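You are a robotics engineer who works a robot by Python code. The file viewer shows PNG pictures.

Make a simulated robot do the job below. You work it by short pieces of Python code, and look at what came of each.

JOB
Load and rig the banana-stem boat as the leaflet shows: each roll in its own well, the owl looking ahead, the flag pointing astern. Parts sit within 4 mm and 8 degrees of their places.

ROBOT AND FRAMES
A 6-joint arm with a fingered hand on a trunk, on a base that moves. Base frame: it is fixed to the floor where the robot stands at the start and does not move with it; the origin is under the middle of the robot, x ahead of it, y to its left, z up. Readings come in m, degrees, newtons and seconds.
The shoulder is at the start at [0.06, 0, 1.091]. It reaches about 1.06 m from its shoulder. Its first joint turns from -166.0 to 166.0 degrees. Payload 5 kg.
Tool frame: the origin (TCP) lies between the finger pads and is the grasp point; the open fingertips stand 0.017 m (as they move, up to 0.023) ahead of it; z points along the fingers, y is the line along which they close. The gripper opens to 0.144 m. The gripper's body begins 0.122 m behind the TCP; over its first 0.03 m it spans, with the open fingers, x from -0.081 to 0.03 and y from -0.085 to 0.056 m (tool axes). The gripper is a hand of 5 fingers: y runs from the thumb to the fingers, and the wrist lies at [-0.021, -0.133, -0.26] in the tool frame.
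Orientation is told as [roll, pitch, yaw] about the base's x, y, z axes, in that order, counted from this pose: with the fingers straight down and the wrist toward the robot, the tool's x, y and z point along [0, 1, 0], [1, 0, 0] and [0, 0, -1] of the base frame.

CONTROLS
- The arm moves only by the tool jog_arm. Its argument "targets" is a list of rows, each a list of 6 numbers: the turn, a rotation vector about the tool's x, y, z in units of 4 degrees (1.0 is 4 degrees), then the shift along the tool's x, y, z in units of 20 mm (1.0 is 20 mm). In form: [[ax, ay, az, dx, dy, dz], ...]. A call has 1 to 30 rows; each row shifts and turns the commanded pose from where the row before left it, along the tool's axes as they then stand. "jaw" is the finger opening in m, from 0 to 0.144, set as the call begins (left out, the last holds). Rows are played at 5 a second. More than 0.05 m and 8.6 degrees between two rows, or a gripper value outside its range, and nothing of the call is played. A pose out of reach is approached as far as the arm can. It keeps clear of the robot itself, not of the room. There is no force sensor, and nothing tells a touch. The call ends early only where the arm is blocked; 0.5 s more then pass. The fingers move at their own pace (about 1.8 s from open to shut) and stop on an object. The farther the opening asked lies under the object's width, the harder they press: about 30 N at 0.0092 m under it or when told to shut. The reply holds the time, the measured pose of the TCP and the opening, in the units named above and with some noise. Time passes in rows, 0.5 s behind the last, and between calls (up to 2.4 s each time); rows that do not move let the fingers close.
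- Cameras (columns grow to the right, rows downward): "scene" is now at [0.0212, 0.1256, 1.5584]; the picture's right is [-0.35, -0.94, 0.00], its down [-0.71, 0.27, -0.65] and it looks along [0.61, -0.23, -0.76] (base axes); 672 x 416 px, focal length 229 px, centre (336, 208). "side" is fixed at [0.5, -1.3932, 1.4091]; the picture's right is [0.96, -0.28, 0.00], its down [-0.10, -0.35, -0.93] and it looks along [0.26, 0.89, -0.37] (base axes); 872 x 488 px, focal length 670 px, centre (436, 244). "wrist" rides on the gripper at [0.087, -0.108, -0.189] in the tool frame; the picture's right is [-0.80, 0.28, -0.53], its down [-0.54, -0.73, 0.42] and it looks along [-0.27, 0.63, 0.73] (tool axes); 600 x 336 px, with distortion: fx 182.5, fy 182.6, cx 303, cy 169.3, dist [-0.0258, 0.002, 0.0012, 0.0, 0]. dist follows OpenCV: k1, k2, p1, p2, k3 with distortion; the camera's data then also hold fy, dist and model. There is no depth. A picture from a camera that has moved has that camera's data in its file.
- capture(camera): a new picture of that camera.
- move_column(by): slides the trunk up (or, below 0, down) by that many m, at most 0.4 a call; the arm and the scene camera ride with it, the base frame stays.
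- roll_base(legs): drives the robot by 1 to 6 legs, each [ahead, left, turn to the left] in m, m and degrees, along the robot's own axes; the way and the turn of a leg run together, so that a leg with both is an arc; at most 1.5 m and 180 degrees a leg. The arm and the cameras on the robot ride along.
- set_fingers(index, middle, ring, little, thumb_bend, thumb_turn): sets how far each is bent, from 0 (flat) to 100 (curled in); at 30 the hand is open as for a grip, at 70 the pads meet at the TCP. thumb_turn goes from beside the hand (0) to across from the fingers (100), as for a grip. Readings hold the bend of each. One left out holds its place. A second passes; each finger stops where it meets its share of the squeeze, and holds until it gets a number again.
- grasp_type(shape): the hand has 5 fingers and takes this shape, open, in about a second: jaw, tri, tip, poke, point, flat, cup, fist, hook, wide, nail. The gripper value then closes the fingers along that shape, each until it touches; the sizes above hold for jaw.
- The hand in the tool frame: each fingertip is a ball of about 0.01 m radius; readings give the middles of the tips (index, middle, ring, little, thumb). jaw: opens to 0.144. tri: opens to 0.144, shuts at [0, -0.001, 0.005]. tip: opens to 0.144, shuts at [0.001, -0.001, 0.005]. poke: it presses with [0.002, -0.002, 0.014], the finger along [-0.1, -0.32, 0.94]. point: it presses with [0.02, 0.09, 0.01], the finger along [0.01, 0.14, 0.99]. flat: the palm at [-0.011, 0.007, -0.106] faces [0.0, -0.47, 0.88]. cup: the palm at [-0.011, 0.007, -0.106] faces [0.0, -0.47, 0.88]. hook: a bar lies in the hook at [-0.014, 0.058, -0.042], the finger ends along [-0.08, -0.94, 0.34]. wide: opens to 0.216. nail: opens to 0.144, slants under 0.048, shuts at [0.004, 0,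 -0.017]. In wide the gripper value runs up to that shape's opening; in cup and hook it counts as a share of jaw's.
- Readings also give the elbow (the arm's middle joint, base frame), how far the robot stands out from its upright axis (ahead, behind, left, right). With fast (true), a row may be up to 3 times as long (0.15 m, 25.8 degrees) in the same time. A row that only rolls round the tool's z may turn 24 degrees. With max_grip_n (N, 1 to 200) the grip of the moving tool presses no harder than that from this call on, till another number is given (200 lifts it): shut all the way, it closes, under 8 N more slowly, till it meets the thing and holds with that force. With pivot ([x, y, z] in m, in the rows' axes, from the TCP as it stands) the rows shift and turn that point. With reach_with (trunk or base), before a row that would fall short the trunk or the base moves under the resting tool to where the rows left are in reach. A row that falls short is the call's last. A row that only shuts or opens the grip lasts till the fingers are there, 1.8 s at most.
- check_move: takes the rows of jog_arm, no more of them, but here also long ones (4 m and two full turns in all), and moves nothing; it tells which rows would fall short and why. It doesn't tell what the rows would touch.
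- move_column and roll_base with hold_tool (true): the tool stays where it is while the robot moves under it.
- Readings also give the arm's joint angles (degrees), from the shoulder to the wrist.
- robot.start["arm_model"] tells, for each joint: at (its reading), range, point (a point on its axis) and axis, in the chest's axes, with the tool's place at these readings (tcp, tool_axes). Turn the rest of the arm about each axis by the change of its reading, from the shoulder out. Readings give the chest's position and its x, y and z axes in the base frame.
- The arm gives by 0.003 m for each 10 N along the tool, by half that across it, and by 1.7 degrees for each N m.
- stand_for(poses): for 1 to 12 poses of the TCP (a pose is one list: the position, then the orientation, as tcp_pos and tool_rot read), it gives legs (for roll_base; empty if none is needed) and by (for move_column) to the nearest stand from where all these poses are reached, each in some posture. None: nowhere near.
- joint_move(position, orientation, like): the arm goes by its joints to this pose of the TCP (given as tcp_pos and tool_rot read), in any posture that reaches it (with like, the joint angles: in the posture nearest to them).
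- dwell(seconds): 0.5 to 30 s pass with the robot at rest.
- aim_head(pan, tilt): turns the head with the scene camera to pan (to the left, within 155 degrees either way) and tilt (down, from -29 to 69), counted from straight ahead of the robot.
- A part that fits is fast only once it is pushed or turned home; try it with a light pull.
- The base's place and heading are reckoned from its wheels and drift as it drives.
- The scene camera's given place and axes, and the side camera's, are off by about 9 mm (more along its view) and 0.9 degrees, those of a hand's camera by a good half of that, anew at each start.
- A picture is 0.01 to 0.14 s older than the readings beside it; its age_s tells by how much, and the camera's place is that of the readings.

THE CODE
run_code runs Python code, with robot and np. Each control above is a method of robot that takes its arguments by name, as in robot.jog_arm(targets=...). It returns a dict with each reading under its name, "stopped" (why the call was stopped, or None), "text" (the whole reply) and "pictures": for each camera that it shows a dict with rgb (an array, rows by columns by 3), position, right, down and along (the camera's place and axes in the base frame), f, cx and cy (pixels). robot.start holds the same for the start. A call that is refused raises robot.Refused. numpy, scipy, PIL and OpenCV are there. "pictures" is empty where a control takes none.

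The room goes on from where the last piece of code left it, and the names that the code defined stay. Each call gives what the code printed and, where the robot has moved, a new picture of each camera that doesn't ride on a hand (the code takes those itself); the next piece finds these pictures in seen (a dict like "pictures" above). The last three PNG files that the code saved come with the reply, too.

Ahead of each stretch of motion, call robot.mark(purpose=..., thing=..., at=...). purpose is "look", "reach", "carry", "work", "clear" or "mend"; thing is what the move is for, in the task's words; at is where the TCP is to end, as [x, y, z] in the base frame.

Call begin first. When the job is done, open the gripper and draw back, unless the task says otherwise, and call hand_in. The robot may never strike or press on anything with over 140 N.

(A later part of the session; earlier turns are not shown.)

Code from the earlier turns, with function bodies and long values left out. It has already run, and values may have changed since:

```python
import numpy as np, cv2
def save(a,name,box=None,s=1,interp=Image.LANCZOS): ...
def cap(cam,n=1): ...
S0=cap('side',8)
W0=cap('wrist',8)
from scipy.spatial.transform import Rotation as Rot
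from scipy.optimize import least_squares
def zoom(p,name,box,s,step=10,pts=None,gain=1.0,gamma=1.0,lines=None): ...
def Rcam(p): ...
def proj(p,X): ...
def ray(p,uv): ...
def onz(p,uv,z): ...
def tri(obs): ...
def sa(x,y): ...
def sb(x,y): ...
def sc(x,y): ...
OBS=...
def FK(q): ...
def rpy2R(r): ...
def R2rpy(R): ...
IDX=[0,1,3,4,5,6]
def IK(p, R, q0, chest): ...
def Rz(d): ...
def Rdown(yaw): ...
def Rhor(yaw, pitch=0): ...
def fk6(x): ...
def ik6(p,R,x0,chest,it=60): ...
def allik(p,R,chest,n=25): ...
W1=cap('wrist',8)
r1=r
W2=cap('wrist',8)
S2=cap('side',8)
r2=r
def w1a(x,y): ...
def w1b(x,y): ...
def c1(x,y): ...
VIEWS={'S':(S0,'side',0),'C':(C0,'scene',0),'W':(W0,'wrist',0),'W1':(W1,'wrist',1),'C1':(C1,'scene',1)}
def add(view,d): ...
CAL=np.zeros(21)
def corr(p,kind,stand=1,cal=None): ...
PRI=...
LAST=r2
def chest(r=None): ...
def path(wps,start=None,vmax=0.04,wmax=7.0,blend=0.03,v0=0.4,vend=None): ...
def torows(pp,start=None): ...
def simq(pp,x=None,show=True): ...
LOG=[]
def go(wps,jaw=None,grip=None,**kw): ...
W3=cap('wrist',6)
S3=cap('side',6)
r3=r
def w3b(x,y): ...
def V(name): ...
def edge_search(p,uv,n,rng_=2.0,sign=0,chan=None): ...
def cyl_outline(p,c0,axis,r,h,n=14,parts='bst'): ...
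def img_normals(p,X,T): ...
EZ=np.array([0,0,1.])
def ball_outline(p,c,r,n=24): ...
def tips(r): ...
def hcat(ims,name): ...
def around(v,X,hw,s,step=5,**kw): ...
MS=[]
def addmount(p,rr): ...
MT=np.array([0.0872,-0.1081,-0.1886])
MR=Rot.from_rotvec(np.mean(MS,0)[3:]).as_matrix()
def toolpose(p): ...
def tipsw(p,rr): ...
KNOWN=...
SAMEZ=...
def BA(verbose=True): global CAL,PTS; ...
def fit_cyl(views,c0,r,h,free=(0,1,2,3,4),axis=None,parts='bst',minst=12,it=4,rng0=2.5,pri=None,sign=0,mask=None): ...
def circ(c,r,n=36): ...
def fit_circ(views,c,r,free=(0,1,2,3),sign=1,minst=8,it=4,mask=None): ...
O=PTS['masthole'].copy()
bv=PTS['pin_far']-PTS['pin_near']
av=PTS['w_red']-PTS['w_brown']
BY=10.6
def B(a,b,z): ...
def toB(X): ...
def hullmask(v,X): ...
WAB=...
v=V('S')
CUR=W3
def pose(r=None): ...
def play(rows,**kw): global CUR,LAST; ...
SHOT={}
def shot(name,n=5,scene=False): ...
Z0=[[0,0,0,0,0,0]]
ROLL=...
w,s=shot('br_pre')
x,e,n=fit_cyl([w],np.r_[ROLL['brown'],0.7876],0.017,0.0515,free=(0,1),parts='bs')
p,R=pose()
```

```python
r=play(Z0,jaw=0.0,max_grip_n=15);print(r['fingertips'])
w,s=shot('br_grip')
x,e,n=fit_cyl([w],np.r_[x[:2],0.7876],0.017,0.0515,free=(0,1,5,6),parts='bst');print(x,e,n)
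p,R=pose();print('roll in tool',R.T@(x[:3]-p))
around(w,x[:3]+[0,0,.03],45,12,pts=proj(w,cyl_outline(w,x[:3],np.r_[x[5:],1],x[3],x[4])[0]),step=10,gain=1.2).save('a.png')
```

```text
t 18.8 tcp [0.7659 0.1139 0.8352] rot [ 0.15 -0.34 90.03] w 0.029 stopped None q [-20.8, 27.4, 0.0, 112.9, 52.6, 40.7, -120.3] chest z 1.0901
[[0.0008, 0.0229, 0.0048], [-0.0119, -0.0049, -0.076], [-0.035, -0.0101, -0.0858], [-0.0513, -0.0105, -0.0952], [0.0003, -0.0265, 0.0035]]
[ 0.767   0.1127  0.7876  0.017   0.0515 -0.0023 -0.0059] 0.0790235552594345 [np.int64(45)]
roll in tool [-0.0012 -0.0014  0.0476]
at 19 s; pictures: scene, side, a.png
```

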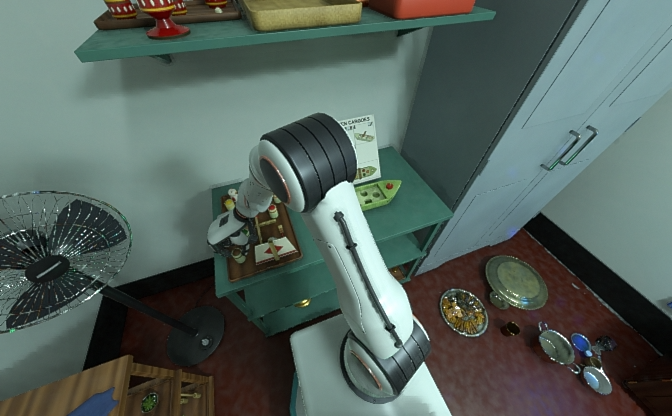

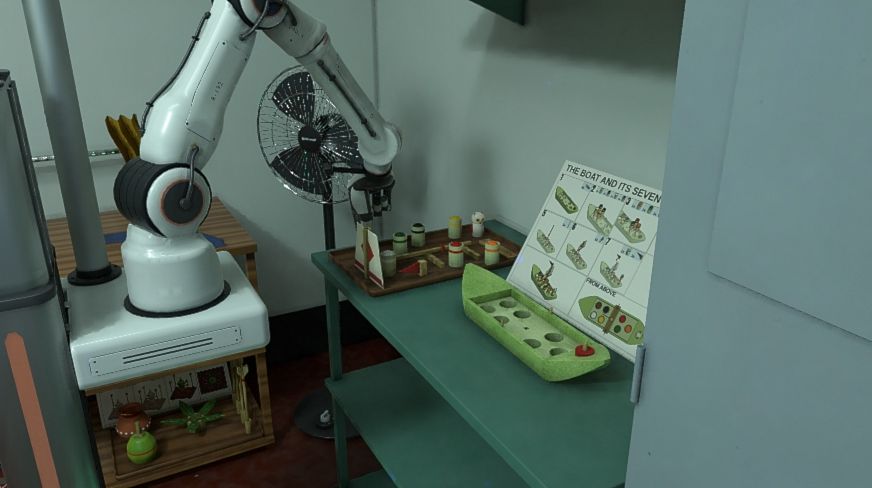

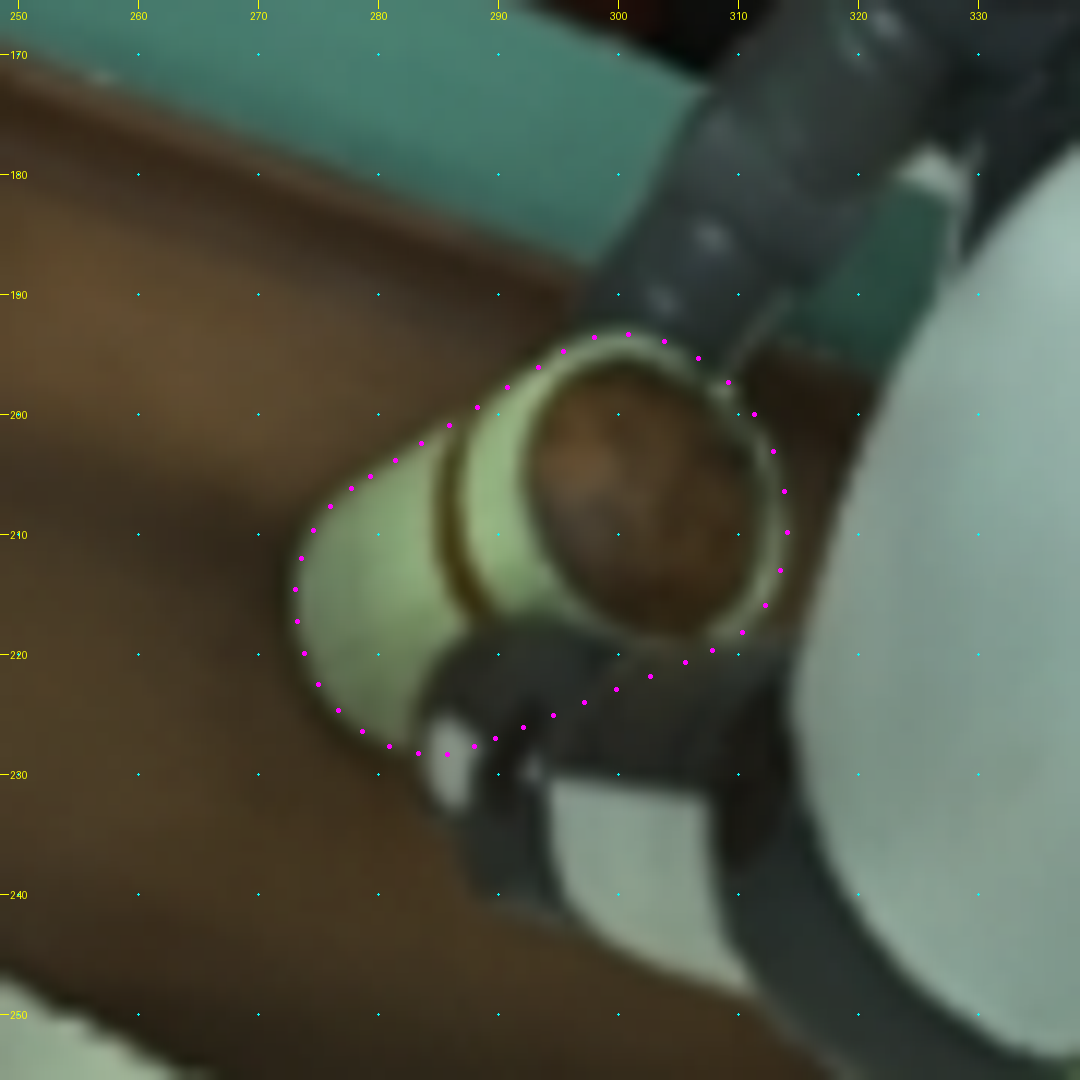

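```python
WAB=dict(brown=(-.1015,.025),black=(-.0516,.025),white=(-.1015,-.025),yellow=(-.0516,-.025),red=(.052,.025),green=(.052,-.025),orange=(.102,0))
held=R.T@(x[:3]-p)
def tcp_for(X,Rt,h): return np.array(X)-Rt@h
Rt=Rdown(56);tgt=tcp_for(B(*WAB['brown'],0.8263),Rt,held)
robot.mark(purpose="carry",thing="brown roll to its well",at=(tgt-[0,0,0.04]).round(3).tolist())
wps=[(p+[0.004,0,0.095],Rdown(90)),(np.r_[tgt[:2],0.93],Rt),(tgt,Rt)]
simq(path(wps,blend=0.04,vend=0.25))
r=go(wps,blend=0.04,vend=0.25);print(tgt)
w,s=shot('br_hov',scene=True)
p,R=pose();c=p+R@held
x,e,n=fit_cyl([w,s],c,0.017,0.0515,free=(0,1,2,5,6),parts='bst');print(x,e,n,toB(x[:3]),'in tool',R.T@(x[:3]-p))
zoom(w,'a.png',(0,0,600,336),2.5,step=0)
hcat([around(v,x[:3]+[0,0,.01],hw,750/2/hw,pts=list(proj(v,cyl_outline(v,x[:3],np.r_[x[5:],1],x[3],x[4])[0]))+[q for a,b in WAB.values() for q in proj(v,circ(B(a,b,O[2]),0.0173,16)[0])],step=0,gain=1.2) for v,hw in ((w,50),(s,40))],'b.png')
```

```text
rows 17 q end [  22.   33.   97.   36.   54. -115.] min [ -21.   17.   96.   31.   42. -117.] max [  22.   33.  113.   49.   57. -107.] err 0.0 sv 8.0 step 5.6
t 23.2 tcp [ 0.9889 -0.2626  0.877 ] rot [-0.06 -0.25 55.77] w 0.0289 stopped None q [21.9, 32.4, 0.0, 97.2, 36.2, 53.4, -115.2] chest z 1.091
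[ 0.9869 -0.2641  0.8739]
[ 0.9903 -0.2642  0.8283  0.017   0.0515 -0.0784 -0.0373] 0.26837953939902043 [np.int64(42), np.int64(53)] [-0.1027  0.0285  0.8283] in tool [-0.002  -0.0007  0.0486]
at 23 s; pictures: scene, side, a.png, b.png
```

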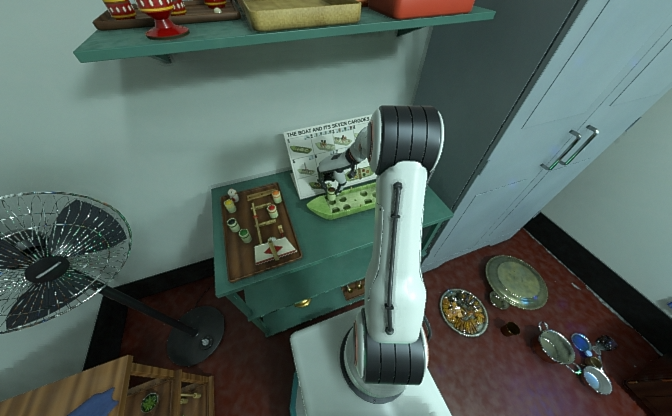

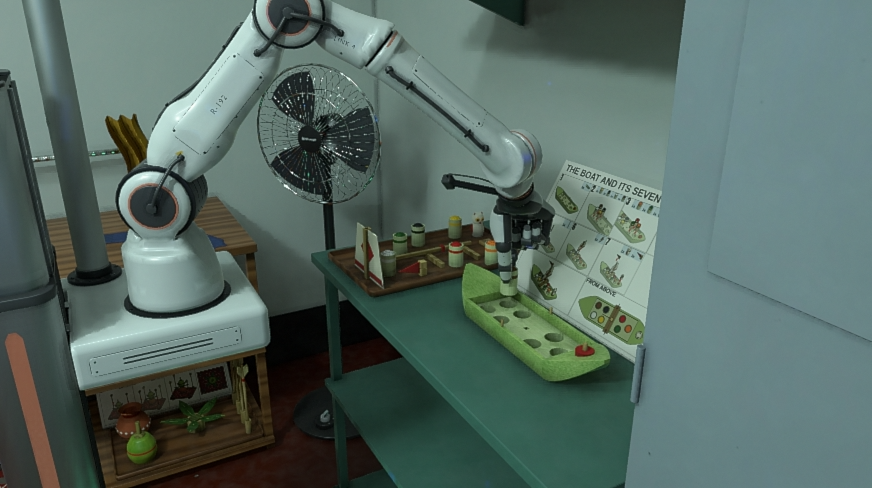

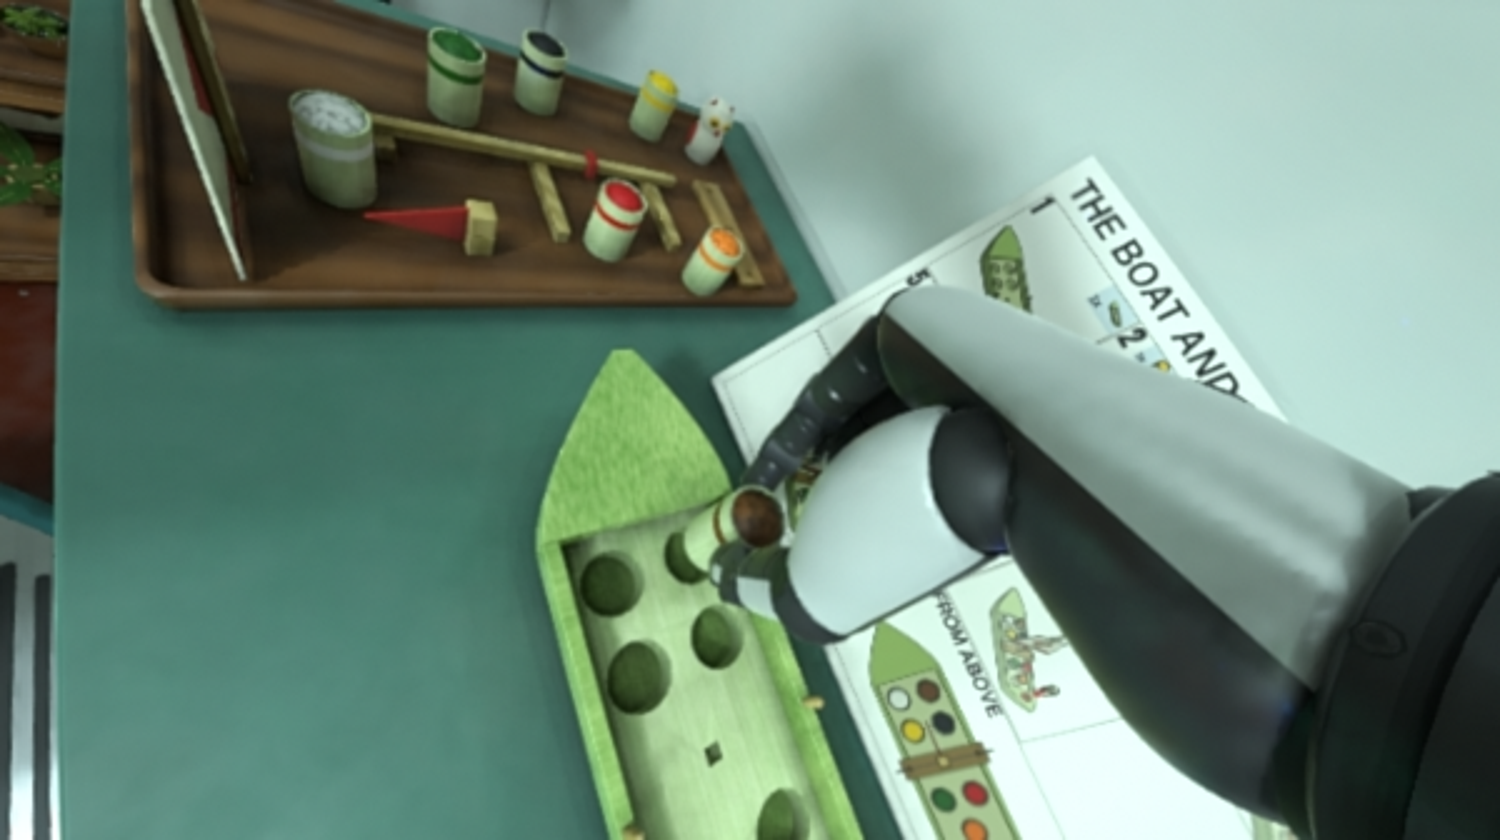

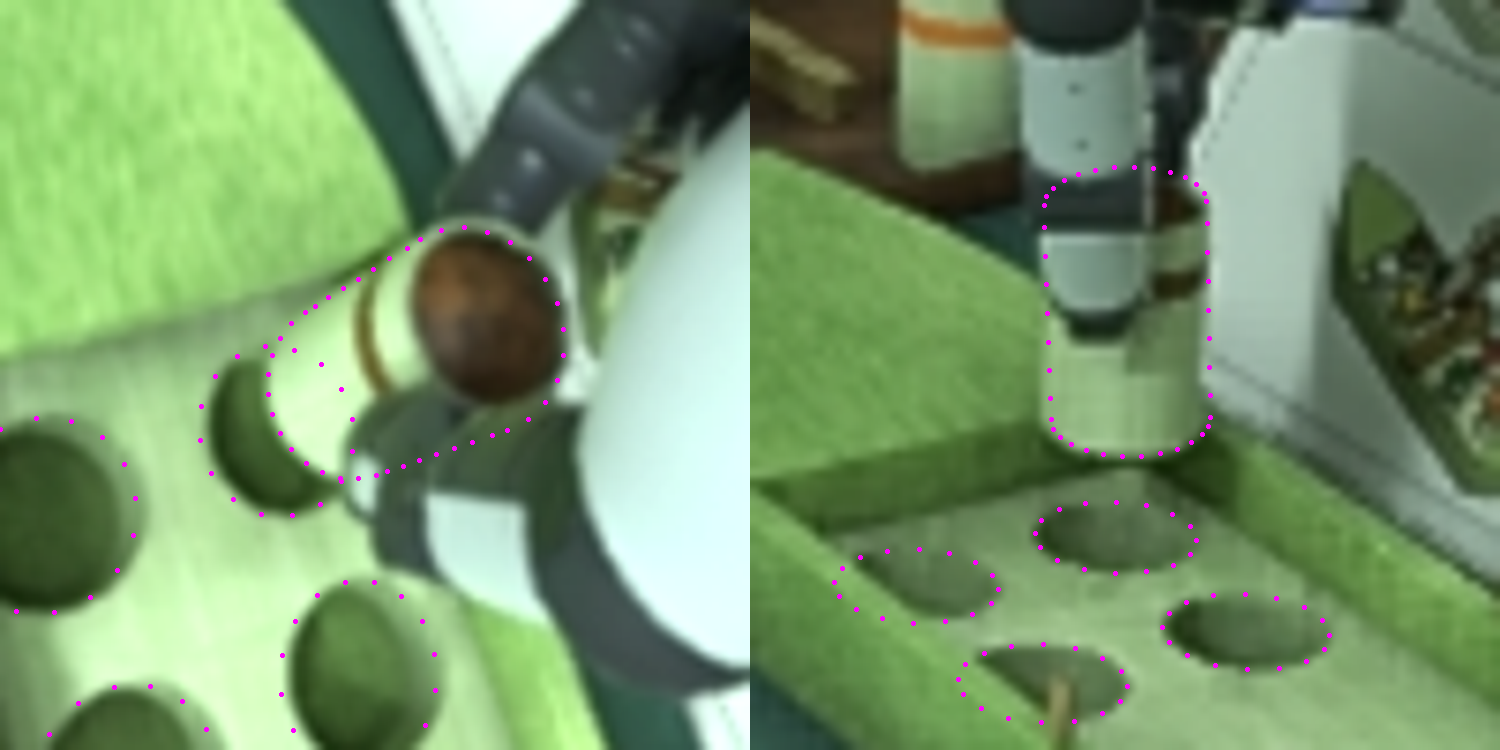

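```python
print(robot.check_move(targets=Z0)['text'],tipsw(CUR,LAST))
print(robot.check_move(targets=[[0,0,0,0,0,-10]])['text'])
print(robot.check_move(targets=[[0,0,0,50,0,0]])['text'])
w=SHOT['br_hov']['w']
zoom(w,'a.png',(335,230,435,336),12,step=0)
zoom(w,'b.png',(215,205,345,336),10,gain=1.0)
zoom(w,'c.png',(50,0,330,130),5.5,gain=1.1)
```

```text
every row is in reach
fingertips at the last pose, as now bent (base frame): [[0.999, -0.245, 0.87], [0.995, -0.274, 0.96], [1.013, -0.29, 0.969], [1.025, -0.3, 0.976], [0.972, -0.286, 0.872]] [[ 1.0012 -0.2432  0.8723]
 [ 0.9969 -0.2724  0.9617]
 [ 1.0147 -0.2887  0.9699]
 [ 1.0268 -0.2986  0.9769]
 [ 0.9738 -0.2843  0.8734]]
every row is in reach
fingertips at the last pose, as now bent (base frame): [[0.998, -0.245, 1.07], [0.994, -0.274, 1.16], [1.012, -0.289, 1.169], [1.025, -0.3, 1.176], [0.972, -0.286, 1.072]]
would fall short: row 1 (row 1: joint 3 at its end (1 is at the shoulder); short by 0.669 m and 0.0 degrees; no clear posture reaches the last pose from here; it does with the base -0.071 m ahead and 0.071 to the left; it does with the tool turned by [-12.0, 8.0, 0.0] degrees about the base axes; with reach_with the robot looks for a place from which the rows are in reach)
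fingertips at the last pose, as now bent (base frame): [[0.17, 0.314, 0.867], [0.166, 0.286, 0.957], [0.184, 0.27, 0.966], [0.196, 0.259, 0.973], [0.143, 0.273, 0.869]]
at 23 s; pictures: scene, side, a.png, b.png, c.png
```

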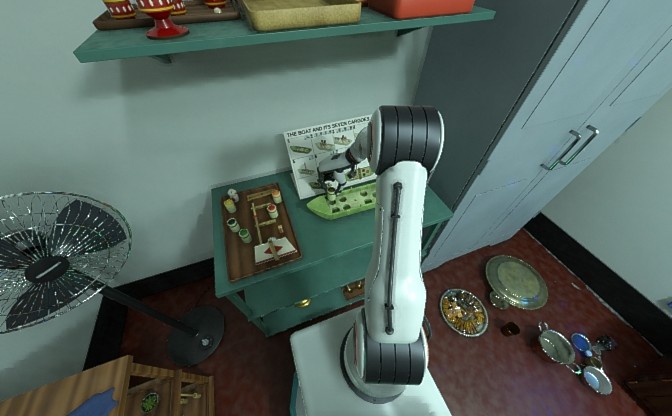

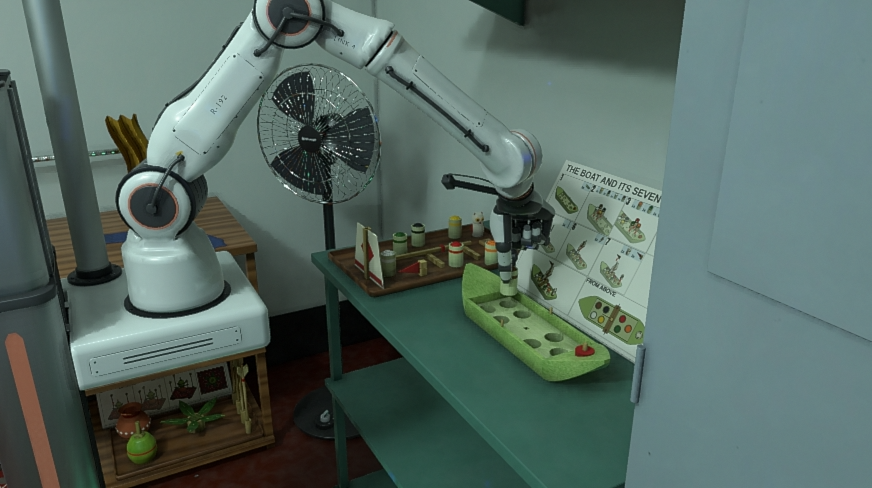

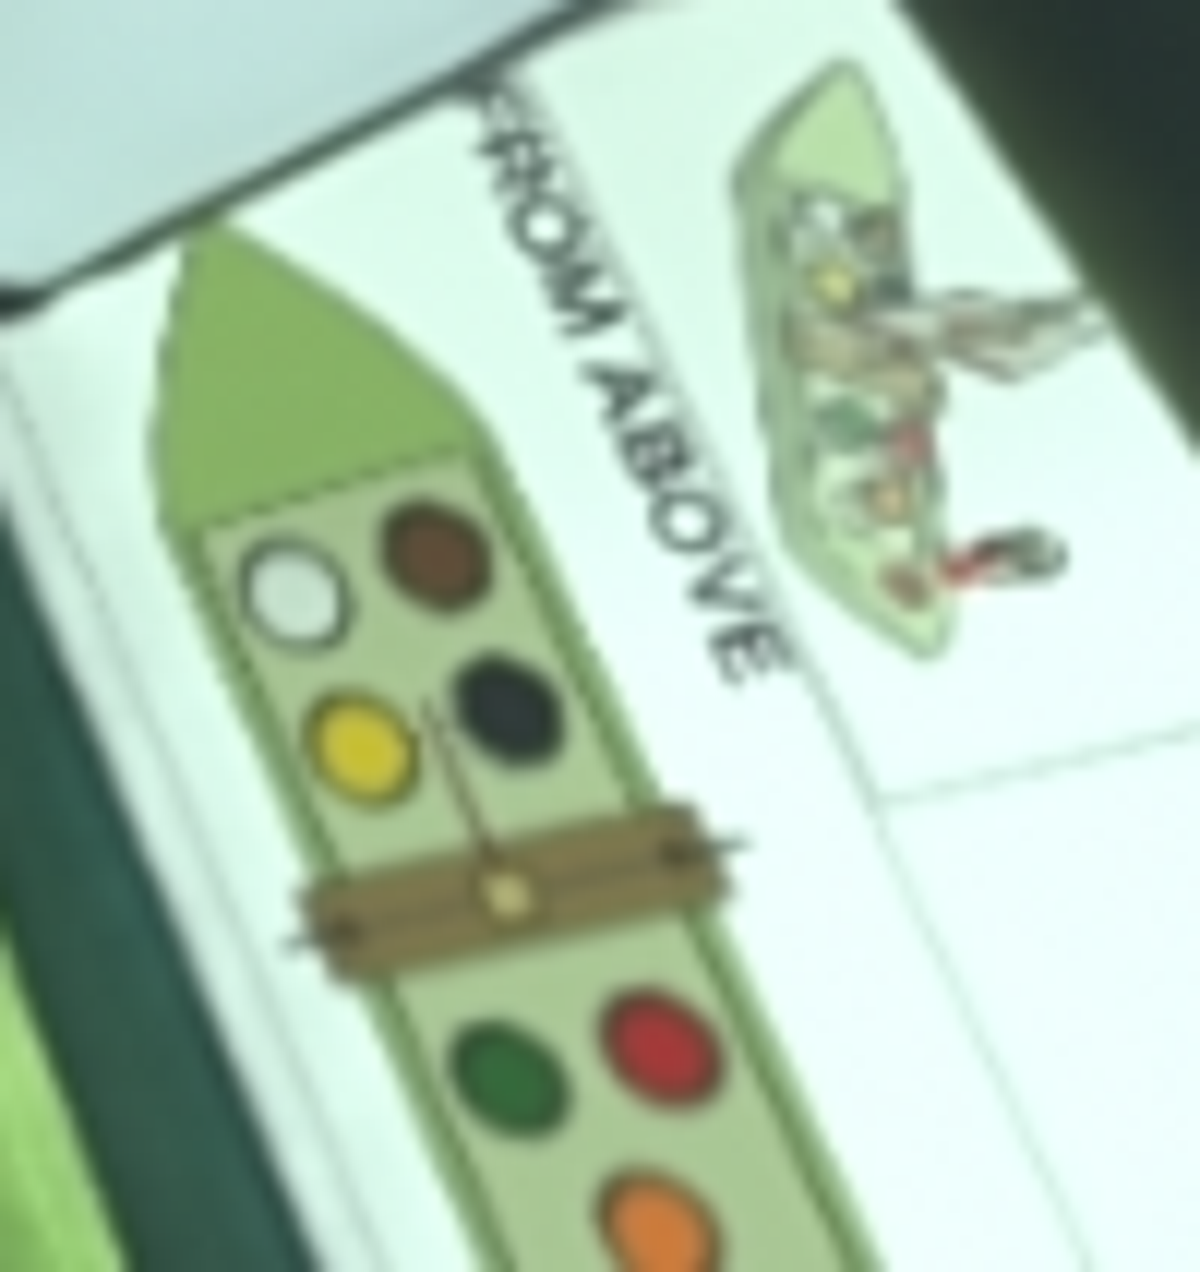

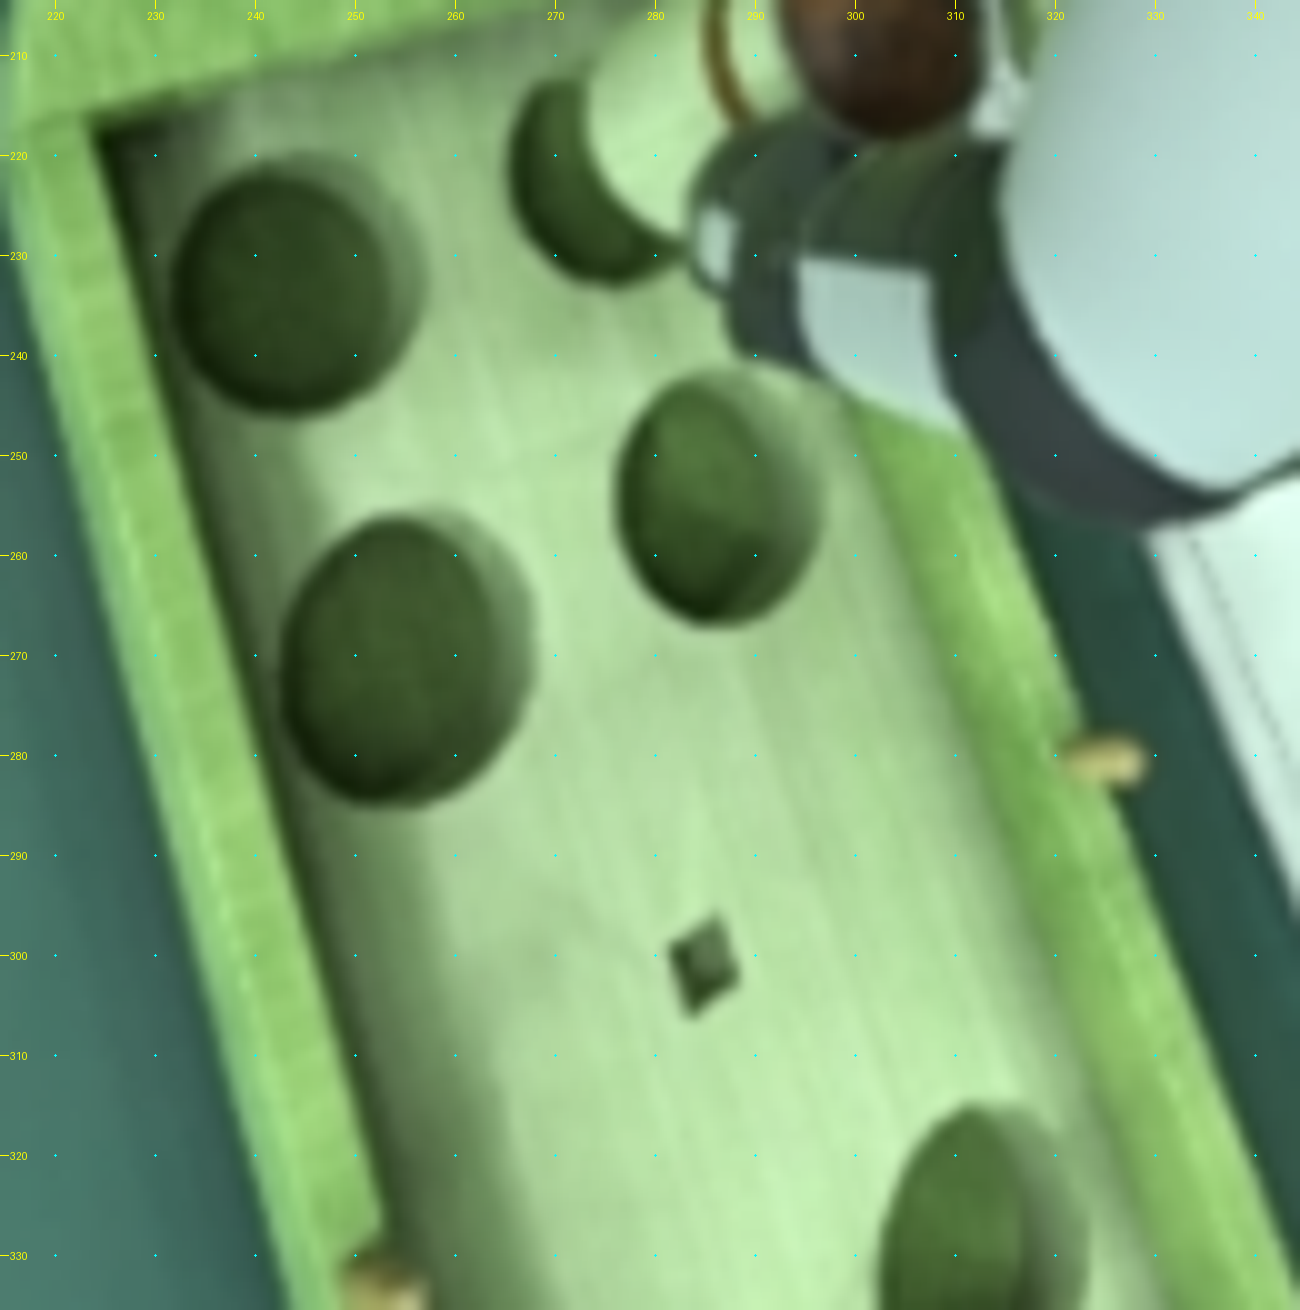

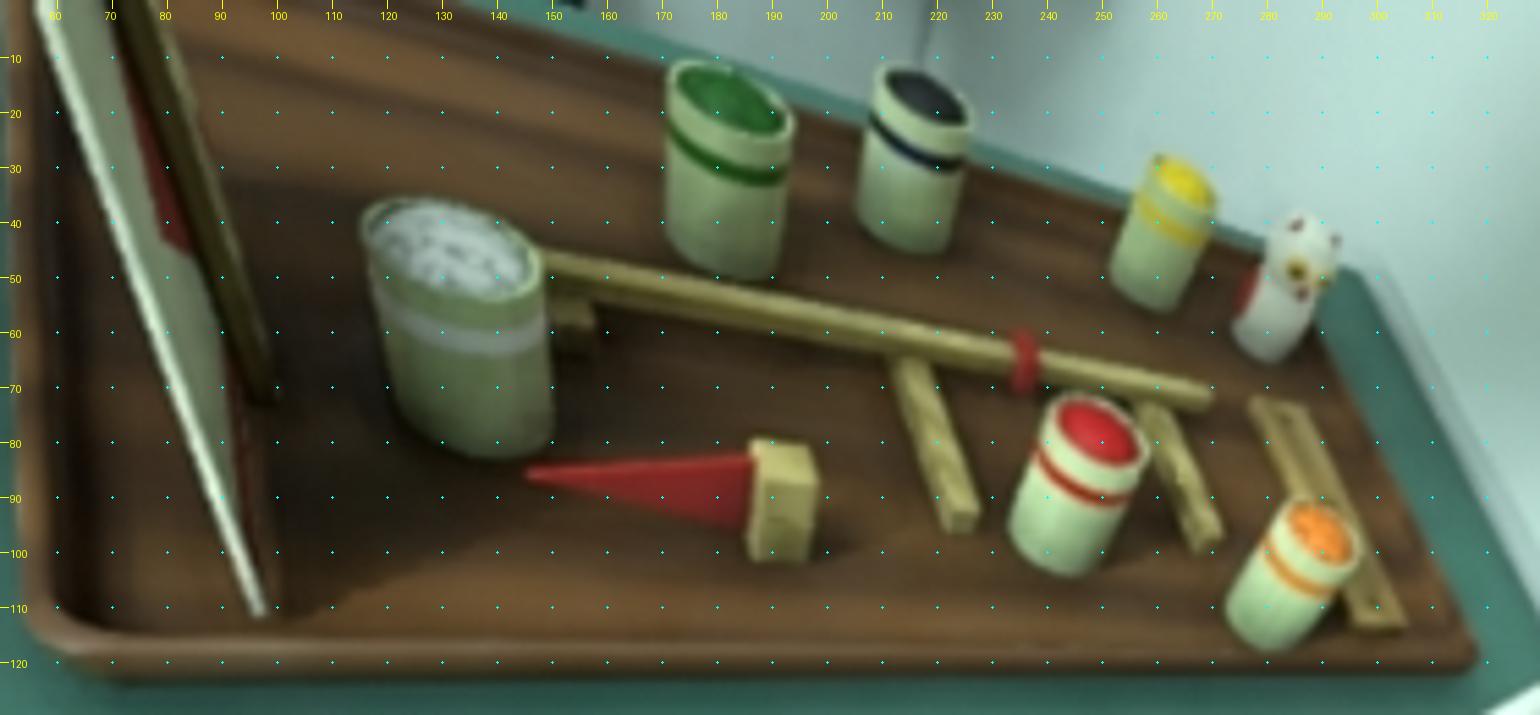

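```python
VIEWS['W4']=(SHOT['br_hov']['w'],'wrist',1);VIEWS['W2']=(W2,'wrist',1)
def w4c(x,y): return (50+x/5.5-0.5,y/5.5-0.5)
add('W4',dict(collar=w4c(1024,362),mast_far=w4c(1208,396),flag_tip=w4c(523,474),flag_top=w4c(781,449),sail_br=w4c(261,617),masthole=(284.9,301.0),pin_far=(327.0,280.7),hold_ss=(223,216.3),stern=(249,139.6),leaf_tl=(436.3,61.8),leaf_bl=(284.2,150.5),owl_head=w4c(1301,255),table_fl=w4c(1360,272)))
SIG={}
def obs_circle(view,k,c,r=0.0173,mask=hullmask,freer=True):
    v=V(view);x,e,n=fit_circ([v],c,r,free=(0,1,3) if freer else (0,1),mask=mask)
    OBS.setdefault(k,{})[view]=tuple(proj(v,x[:3])[0]);SIG[k,view]=0.15 if n[0]>30 else 0.3
    return toB(x[:3]).round(4),x[3].round(4),e,n
for k in WAB: OBS.pop('w_'+k,None)
for view,ks in (('S',list(WAB)),('W1',list(WAB)),('W4',['white','yellow','black'])):
    for k in ks: print(view,k,obs_circle(view,'w_'+k,B(*WAB[k],O[2]),freer=(view=='W4' or k in('brown','black','red'))))
def obs_cyl(view,k,c,parts='bst'):
    v=V(view);x,e,n=fit_cyl([v],c,0.017,0.0515,free=(0,1,3),parts=parts)
    OBS.setdefault('c_'+k,{})[view]=tuple(proj(v,x[:3]+[0,0,0.025])[0]);SIG['c_'+k,view]=0.2
    return x[:4].round(4),round(e,2),n
VIEWS['W5']=(SHOT['br_pre']['w'],'wrist',1)
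for k,vs in dict(brown=['W3','W5','W','C1'],yellow=['W3','W','W4','S'],black=['W','W1','S','W4'],green=['W1','W4','C1'],red=['W','W1','S','W4'],orange=['W','W1','S','W4']).items():
    for view in vs: print(k,view,obs_cyl(view,k,np.r_[ROLL[k],0.7876]))
    OBS.pop(k)
SAMEZ=[['c_'+k for k in ('yellow','black','green','red','orange','brown')],['w_'+k for k in WAB]+['masthole'],['table_fl','table_nl'],['sail_bl','sail_br'],['sail_tl','sail_tr'],['pin_far','pin_near'],['hold_sp','hold_ss']]
def BA(verbose=True,psig=(np.radians(0.04),0.0003)):
    global CAL,PTS,DV
    names=[k for k,o in OBS.items() if len(o)>=2]
    VV={k:corr(*v) for k,v in VIEWS.items()}
    X0=np.array([tri([(VV[c],uv) for c,uv in OBS[k].items()])[0] for k in names])
    idx={v:[i for i,k in enumerate(names) if v in OBS[k]] for v in VIEWS}
    uv={v:np.array([OBS[names[i]][v] for i in idx[v]]) for v in VIEWS}
    sg={v:np.array([SIG.get((names[i],v),0.4) for i in idx[v]])[:,None] for v in VIEWS}
    wv=[v for v in VIEWS if VIEWS[v][1]=='wrist' and idx[v]];nx=3*len(names);ps=np.r_[[psig[0]]*3,[psig[1]]*3]
    def f(x):
        cal=x[:21];X=x[21:21+nx].reshape(-1,3);dv=x[21+nx:].reshape(-1,6);res=[cal/PRI,(dv/ps).ravel()]
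        for v,(p,kind,st) in VIEWS.items():
            c=cal
            if v in wv: c=cal.copy();c[:6]+=dv[wv.index(v)]
            if idx[v]: res.append(((proj(corr(p,kind,st,c),X[idx[v]])-uv[v])/sg[v]).ravel())
        for p,kind,Xk,st,u,s_ in KNOWN:
            c=cal if st==1 else np.r_[cal[:18],0,0,0]
            res.append((proj(corr(p,kind,1,c),Xk)[0]-u)/s_)
        for g in SAMEZ:
            z=np.array([X[names.index(k),2] for k in g if k in names]);res.append((z-z.mean())/0.0004)
        return np.concatenate(res)
    s=least_squares(f,np.r_[CAL,X0.ravel(),np.zeros(6*len(wv))],loss='soft_l1',x_scale=0.001,max_nfev=40)
    CAL=s.x[:21];PTS=dict(zip(names,s.x[21:21+nx].reshape(-1,3)));DV=dict(zip(wv,s.x[21+nx:].reshape(-1,6)))
    cov=np.linalg.inv(s.jac.T@s.jac);sd=np.sqrt(np.diag(cov))
    print('cal',(CAL*1000).round(1));print('sd ',(sd[:21]*1000).round(1));print({k:(d*1000).round(1).tolist() for k,d in DV.items()})
    if verbose:
        VV={k:corr(*v) for k,v in VIEWS.items()}
        for i,k in enumerate(names): print(k,PTS[k],(sd[21+3*i:24+3*i]*1000).round(1),{c:np.abs(proj(VV[c],PTS[k])[0]-uv_).max().round(1).item() for c,uv_ in OBS[k].items() if np.abs(proj(VV[c],PTS[k])[0]-uv_).max()>0.35})
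        print([(proj(corr(p,kind,1,CAL if st==1 else np.r_[CAL[:18],0,0,0]),Xk)[0]-u).round(1).tolist() for p,kind,Xk,st,u,sg_ in KNOWN])
BA()
print([toB(onz(V('W4'),u,PTS['masthole'][2]))[:2]-toB(PTS['masthole'])[:2] for u in ((286.2,295.8),(288.5,302.3),(283.5,306.5),(281.3,299.5))])
```

```text
S brown (array([-0.1013,  0.0252,  0.8013]), np.float64(0.0175), np.float64(0.09), [34])
S black (array([-0.0514,  0.0252,  0.8013]), np.float64(0.0172), np.float64(0.08), [36])
S white (array([-0.1018, -0.0246,  0.8013]), np.float64(0.0173), np.float64(0.08), [20])
S yellow (array([-0.0515, -0.0247,  0.8013]), np.float64(0.0173), np.float64(0.08), [21])
S red (array([0.0523, 0.0252, 0.8013]), np.float64(0.0172), np.float64(0.08), [35])
S green (array([ 0.052 , -0.0243,  0.8013]), np.float64(0.0173), np.float64(0.04), [22])
S orange (array([0.1019, 0.0005, 0.8013]), np.float64(0.0173), np.float64(0.07), [17])
W1 brown (array([-0.1016,  0.0245,  0.8013]), np.float64(0.017), np.float64(0.08), [34])
W1 black (array([-0.0517,  0.0242,  0.8013]), np.float64(0.0165), np.float64(0.06), [36])
W1 white (array([-0.1013, -0.0252,  0.8013]), np.float64(0.0173), np.float64(0.07), [29])
W1 yellow (array([-0.0514, -0.0257,  0.8013]), np.float64(0.0173), np.float64(0.07), [28])
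W1 red (array([0.052 , 0.0247, 0.8013]), np.float64(0.0169), np.float64(0.05), [36])
W1 green (array([ 0.0522, -0.0253,  0.8013]), np.float64(0.0173), np.float64(0.1), [28])
W1 orange (array([ 0.1019, -0.    ,  0.8013]), np.float64(0.0173), np.float64(0.08), [34])
W4 white (array([-0.1012, -0.0232,  0.8013]), np.float64(0.0176), np.float64(0.06), [36])
W4 yellow (array([-0.0511, -0.0231,  0.8013]), np.float64(0.0176), np.float64(0.07), [35])
W4 black (array([-0.0512,  0.0267,  0.8013]), np.float64(0.0174), np.float64(0.07), [34])
brown W3 (array([0.7658, 0.1129, 0.7876, 0.017 ]), np.float64(0.07), [np.int64(49)])
brown W5 (array([0.7665, 0.1138, 0.7876, 0.0169]), np.float64(0.1), [np.int64(58)])
brown W (array([0.7665, 0.1133, 0.7876, 0.0171]), np.float64(0.15), [np.int64(60)])
brown C1 (array([0.7667, 0.1132, 0.7876, 0.0172]), np.float64(0.11), [np.int64(57)])
yellow W3 (array([1.0174, 0.1745, 0.7876, 0.0169]), np.float64(0.07), [np.int64(59)])
yellow W (array([1.0169, 0.1744, 0.7876, 0.0164]), np.float64(0.16), [np.int64(59)])
yellow W4 (array([1.0189, 0.1737, 0.7876, 0.0157]), np.float64(0.14), [np.int64(57)])
yellow S (array([1.0155, 0.171 , 0.7876, 0.0148]), np.float64(0.11), [np.int64(53)])
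black W (array([0.9082, 0.1437, 0.7876, 0.0151]), np.float64(0.31), [np.int64(48)])
black W1 (array([0.9113, 0.1476, 0.7876, 0.0169]), np.float64(0.11), [np.int64(48)])
black S (array([0.911 , 0.1455, 0.7876, 0.0167]), np.float64(0.12), [np.int64(49)])
black W4 (array([0.9114, 0.1465, 0.7876, 0.0149]), np.float64(0.12), [np.int64(45)])
green W1 (array([0.8516, 0.0952, 0.7876, 0.0169]), np.float64(0.17), [np.int64(54)])
green W4 (array([0.8536, 0.0907, 0.7876, 0.0168]), np.float64(0.17), [np.int64(50)])
green C1 (array([0.851 , 0.095 , 0.7876, 0.0171]), np.float64(0.09), [np.int64(48)])
red W (array([ 0.9617, -0.0073,  0.7876,  0.017 ]), np.float64(0.13), [np.int64(47)])
red W1 (array([ 0.9609, -0.0074,  0.7876,  0.0169]), np.float64(0.11), [np.int64(52)])
red S (array([ 0.9614, -0.0076,  0.7876,  0.0168]), np.float64(0.07), [np.int64(54)])
red W4 (array([ 0.9632, -0.0068,  0.7876,  0.0171]), np.float64(0.07), [np.int64(56)])
orange W (array([ 1.044 , -0.0229,  0.7876,  0.0172]), np.float64(0.1), [np.int64(58)])
orange W1 (array([ 1.0457, -0.0232,  0.7876,  0.0168]), np.float64(0.12), [np.int64(57)])
orange S (array([ 1.0448, -0.0253,  0.7876,  0.0166]), np.float64(0.14), [np.int64(45)])
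orange W4 (array([ 1.0477, -0.0223,  0.7876,  0.0171]), np.float64(0.15), [np.int64(58)])
cal [ 1.2  2.1  1.9  1.5  2.4 -0.3  6.2 -5.3  0.2  3.4  5.3  6.7 -5.   1.  -4.4  7.4 -2.4 -6.   4.8 -4.2 -5.7]
sd  [1.5 1.6 1.3 0.7 0.6 0.8 1.5 2.3 1.6 3.  1.9 3.1 2.6 3.  2.  2.9 2.7 2.3 0.9 1.2 1.6]
{'W': [-0.2, 0.2, 0.2, 0.0, 0.0, -0.0], 'W1': [0.4, 0.3, 0.0, 0.1, -0.2, 0.0], 'W3': [0.2, 0.2, -0.3, 0.1, -0.1, 0.1], 'W4': [-0.1, -1.0, 0.1, -0.2, 0.1, -0.1], 'W5': [-0.1, -0.1, 0.0, -0.1, 0.1, -0.0]}
collar [0.9512 0.0665 0.804 ] [1.1 1.1 1.2] {'W': 0.6}
mast_far [1.0304 0.0849 0.8043] [1.2 1.2 1.3] {'W': 0.6, 'W1': 0.8, 'W4': 0.5}
sail_top [ 0.7485 -0.022   0.9064] [1.  1.  1.2] {'W': 0.5}
sail_tl [0.7393 0.0289 0.9033] [0.7 0.7 1.1] {'W': 0.5}
sail_tr [ 0.7625 -0.0718  0.9035] [0.7 0.9 1.1] {'S': 0.6}
sail_bl [0.7309 0.0541 0.7903] [0.8 0.8 1.2] {'S': 0.4, 'C': 0.4}
sail_br [ 0.7674 -0.0983  0.7901] [0.7 0.8 1.1] {'C': 0.4, 'W1': 0.6, 'W4': 1.0}
flag_top [ 0.8708 -0.0382  0.8207] [0.9 1.1 1.3] {'W1': 0.6, 'W4': 1.9}
table_fl [1.1765 0.2965 0.7796] [2.  2.1 1.5] {'W4': 0.4}
leaf_tl [ 1.1864 -0.0923  1.0448] [1.7 1.4 1. ] {'W': 0.4, 'C1': 0.4}
leaf_bl [ 1.0407 -0.1229  0.7845] [1.9 1.4 2.4] {'C': 0.5, 'W4': 0.4}
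masthole [ 0.9823 -0.3702  0.8015] [0.9 0.8 1. ] {'C1': 0.4, 'W4': 0.5}
disc [ 1.0138 -0.5324  0.8395] [1.6 2.2 1.7] {}
stern [ 0.9421 -0.1535  0.8506] [1.1 1.2 1.7] {'S': 0.6, 'W1': 0.5}
bow [ 1.0235 -0.5872  0.8508] [1.5 1.8 1.5] {}
thwart_mid [1.0905 0.0505 0.7959] [2.2 1.7 2.1] {}
owl_head [1.0784 0.1688 0.8358] [1.6 1.6 1.4] {'W': 0.4, 'W3': 0.5}
thwart_h1 [1.08   0.1041 0.7941] [1.9 1.5 1.6] {}
flag_tip [ 0.8125 -0.0517  0.8061] [0.7 1.2 1.4] {'S': 0.4, 'W4': 0.6}
pin_far [ 1.0358 -0.3601  0.8327] [1.1 0.9 1. ] {'W1': 0.4}
pin_near [ 0.9282 -0.3798  0.8328] [0.9 1.  1.1] {}
hold_sp [ 1.0077 -0.2341  0.8197] [1.4 1.5 1.2] {}
hold_ss [ 0.9077 -0.2533  0.8197] [0.8 0.8 1.2] {'S': 0.6, 'W4': 0.6}
table_nl [0.643  0.1827 0.7796] [0.9 1.2 1.5] {'W3': 0.9}
w_brown [ 0.9881 -0.2653  0.8014] [0.8 0.8 0.9] {}
w_black [ 0.9972 -0.3146  0.8014] [0.8 0.7 0.9] {}
w_white [ 0.9389 -0.2748  0.8015] [0.7 0.6 1. ] {'W4': 0.4}
w_yellow [ 0.9482 -0.3239  0.8014] [0.7 0.6 0.9] {'W4': 0.4}
w_red [ 1.0167 -0.4165  0.8013] [0.9 0.8 0.9] {}
w_green [ 0.9676 -0.426   0.8014] [0.9 0.9 1. ] {}
w_orange [ 1.0016 -0.4702  0.8014] [1.  0.9 1. ] {}
c_brown [0.7657 0.1135 0.8129] [0.7 0.8 1.2] {}
c_yellow [1.0177 0.1757 0.8127] [1.2 1.2 1.1] {'W4': 0.4}
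c_black [0.9106 0.1464 0.8132] [1.  1.2 1.1] {'W': 0.7}
c_green [0.852  0.0955 0.8124] [0.8 1.1 1.2] {'W4': 1.4}
c_red [ 0.9619 -0.0065  0.8129] [0.9 1.  1.1] {'W4': 0.4}
c_orange [ 1.0465 -0.0218  0.8127] [1.1 1.1 1.1] {'W4': 0.4}
[[0.4, 1.0], [1.2, -0.2], [-0.5, 0.4], [-0.1, 0.2], [0.5, -0.1], [-0.1, -0.4], [-0.5, 0.5]]
[array([-0.0042,  0.0047]), array([0.0043, 0.0049]), array([ 0.0049, -0.0035]), array([-0.0038, -0.0034])]
at 23 s; pictures: none, as the robot has not moved
```

```python
def fitboat():
    global O,BY
    ks=list(WAB);A=np.array([WAB[k] for k in ks]);Q=np.array([PTS['w_'+k] for k in ks])
    def f(x):
        s,c=np.sin(x[2]),np.cos(x[2]);return (np.stack([x[0]+A[:,0]*s+A[:,1]*c,x[1]-A[:,0]*c+A[:,1]*s],1)-Q[:,:2]).ravel()*1000
    s=least_squares(f,[O[0],O[1],np.radians(BY)]);O=np.r_[s.x[:2],Q[:,2].mean()];BY=np.degrees(s.x[2]);print('boat',O,BY,s.fun.round(1))
fitboat();ZT=np.mean([PTS['c_'+k][2] for k in ROLL])-0.025;print('tray',ZT)
def local_boat(v,ks,r=0.0176,verbose=True,extra_mask=None):
    """shift (da,db) of the boat as seen in this view, from the rims of the free wells"""
    d=np.zeros(2)
    for it in range(4):
        A=[];b=[]
        for k in ks:
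            X,T=circ(B(WAB[k][0]+d[0],WAB[k][1]+d[1],O[2]),r,40);uv,n=img_normals(v,X,T);off,st=edge_search(v,uv,n,rng_=2 if it<1 else 1.25,sign=1)
            ok=(st>10)&hullmask(v,X)
            if extra_mask is not None: ok&=extra_mask(v,X)
            ja=((proj(v,X+(B(1e-3,0,0)-B(0,0,0)))-uv)*n).sum(1);jb=((proj(v,X+(B(0,1e-3,0)-B(0,0,0)))-uv)*n).sum(1)
            A.append(np.stack([ja,jb],1)[ok]);b.append(off[ok])
        A=np.vstack(A);b=np.concatenate(b);s=least_squares(lambda x:(A@x-b)/0.2,[0,0],loss='cauchy');d+=s.x/1000
    if verbose:print('  boat shift mm',(d*1000).round(2),'n',len(b),'res',np.median(np.abs(s.fun*.2)).round(2))
    return d
wg=corr(SHOT['br_grip']['w'],'wrist');w=corr(SHOT['br_hov']['w'],'wrist');s=corr(SHOT['br_hov']['s'],'side')
xg,e,n=fit_cyl([wg],np.r_[0.767,0.1127,ZT],0.017,0.0515,free=(0,1),parts='bs',sign=-1);pg,Rg=toolpose(SHOT['br_grip']['w']);held=Rg.T@(xg[:3]-pg);print('held',held,e,n)
p,R=pose();c=p+R@held;print('predicted foot',toB(c),'axis',R@Rg.T@EZ)
dw=local_boat(w,['white','yellow','black']);ds=local_boat(s,['brown','black','white','yellow'])
x,e,n=fit_cyl([w],c,0.017,0.0515,free=(0,1),parts='b',sign=-1,minst=30,rng0=1.5);print('wrist foot',toB(x[:3]),e,n)
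x2,e,n=fit_cyl([s],c,0.017,0.0515,free=(0,1),parts='bs',minst=12);print('side foot',toB(x2[:3]),e,n)
# in-hand slip check: heap centre
def heap(v,c):
    x,e,n=fit_circ([v],c,0.0138,free=(0,1,3),sign=1,minst=15);return proj(v,x[:3])[0],x[3],e,n
print(heap(wg,xg[:3]+[0,0,.0515]),heap(w,c+[0,0,.0515]))
```

```text
boat [ 0.9824 -0.37    0.8014] 10.776640231019348 [-0.1 -0.3  0.1  0.   0.  -0.1  0.  -0.  -0.   0.1 -0.   0.2 -0.1  0.1]
tray 0.7877911651524351
held [-0.0007 -0.0014  0.0474] 0.06227920646626038 [np.int64(26)]
predicted foot [-0.1029  0.0261  0.8296] axis [-0.0022  0.0032  1.    ]
  boat shift mm [0.01 0.6 ] n 117 res 0.07
  boat shift mm [-0.28 -0.  ] n 109 res 0.1
wrist foot [-0.1028  0.0262  0.8296] 0.014769148199289714 [np.int64(11)]
side foot [-0.1003  0.0241  0.8296] 0.08612071029794302 [np.int64(36)]
(array([302.4046, 206.6096]), np.float64(0.014633292755020028), np.float64(0.09), [31]) (array([303.0402, 206.6159]), np.float64(0.015179913386985494), np.float64(0.31), [36])
at 23 s; pictures: none, as the robot has not moved
```

```python
print(LAST['tcp_pos'],LAST['tool_rot'],pose()[0])
w_old=SHOT['br_hov']['w'];w,s=shot('br_hov2');print(toolpose(SHOT['br_hov2']['w'])[0],R2rpy(toolpose(SHOT['br_hov2']['w'])[1]),w['age_s'])
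print(np.abs(w['rgb'].astype(float)-w_old['rgb']).mean())
dw=local_boat(w,['white','yellow','black'])
print(np.array(MS)[::2,:3]*1000);print(np.array(MS)[1::2,:3]*1000)
```

```text
[0.988, -0.2629, 0.8761] [-0.1, -0.1, 55.7] [ 0.9889 -0.2626  0.877 ]
[ 0.9889 -0.2626  0.877 ] [-0.0625 -0.2545 55.7673] 0.023
0.8237367724867725
  boat shift mm [0.01 0.6 ] n 117 res 0.08
[[  87.4    -108.0719 -188.0889]
 [  86.6443 -107.7343 -188.5638]
 [  86.5915 -107.5295 -188.5389]
 [  89.542  -109.9203 -188.597 ]
 [  87.4667 -108.0408 -188.2229]
 [  87.4377 -108.1405 -188.1746]
 [  86.3313 -107.9333 -189.2396]]
[[  86.1187 -108.3943 -187.7155]
 [  87.5838 -108.1953 -189.0046]
 [  87.4204 -108.1617 -188.8466]
 [  88.0556 -108.2992 -188.4856]
 [  86.7092 -107.867  -188.3557]
 [  87.3227 -107.1522 -188.2377]
 [  86.9018 -107.2509 -188.2489]]
at 23 s; pictures: none, as the robot has not moved
```

```python
def dB(da,db,dz): return B(da,db,dz)-B(0,0,0)
def rel(d,R=None,**kw):
    p,Rc=pose();return go([(p+np.array(d),Rc if R is None else R)],**kw)
def check_roll(k,free,held,tag,draw=True):
    w,s=shot(tag);p,R=pose();c=p+R@held
    dw=local_boat(w,free,verbose=False) if free else np.zeros(2)
    x,e,n=fit_cyl([w],c,0.017,0.0515,free=(0,1),parts='b',sign=-1,minst=30,rng0=1.5)
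    x2,e2,n2=fit_cyl([s],c,0.017,0.0515,free=(0,1),parts='bs',minst=12)
    ab=np.array(WAB[k]);print('model',((toB(c)[:2]-ab-dw)*1000).round(2),'z',c[2].round(4),'boat',(dw*1000).round(2),'wrist',((toB(x[:3])[:2]-ab-dw)*1000).round(2),n,'side',((toB(x2[:3])[:2]-ab)*1000).round(2),'lat',((toB(x2[:3])[:2]-ab)@[0.56,0.83]*1000).round(2),n2)
    if draw: hcat([around(v,c+[0,0,.015],hw,750/2/hw,pts=list(proj(v,cyl_outline(v,c,EZ,0.017,0.0515)[0]))+list(proj(v,circ(B(*(ab+d),O[2]),0.0176,24)[0])),step=0,gain=1.1) for v,hw,d in ((w,30,dw),(s,25,0*dw))],'a.png')
    return toB(c)[:2]-ab-dw,c[2]
r=rel(dB(0.0014,-0.0008,0.8044-0.8290),vmax=0.012)
check_roll('brown',['white','yellow','black'],held,'br_low')
```

```text
t 24.5 tcp [ 0.9847 -0.2654  0.8511] rot [-0.02 -0.27 55.79] w 0.0246 stopped None q [22.2, 34.5, 0.0, 98.0, 39.0, 51.5, -117.9] chest z 1.091
model [-0.38 -2.21] z 0.8037 boat [ 0.93 -1.37] wrist [-0.38 -2.21] [np.int64(0)] side [ 8.04 -2.88] lat 2.11 [np.int64(18)]
at 25 s; pictures: scene, side, a.png
```

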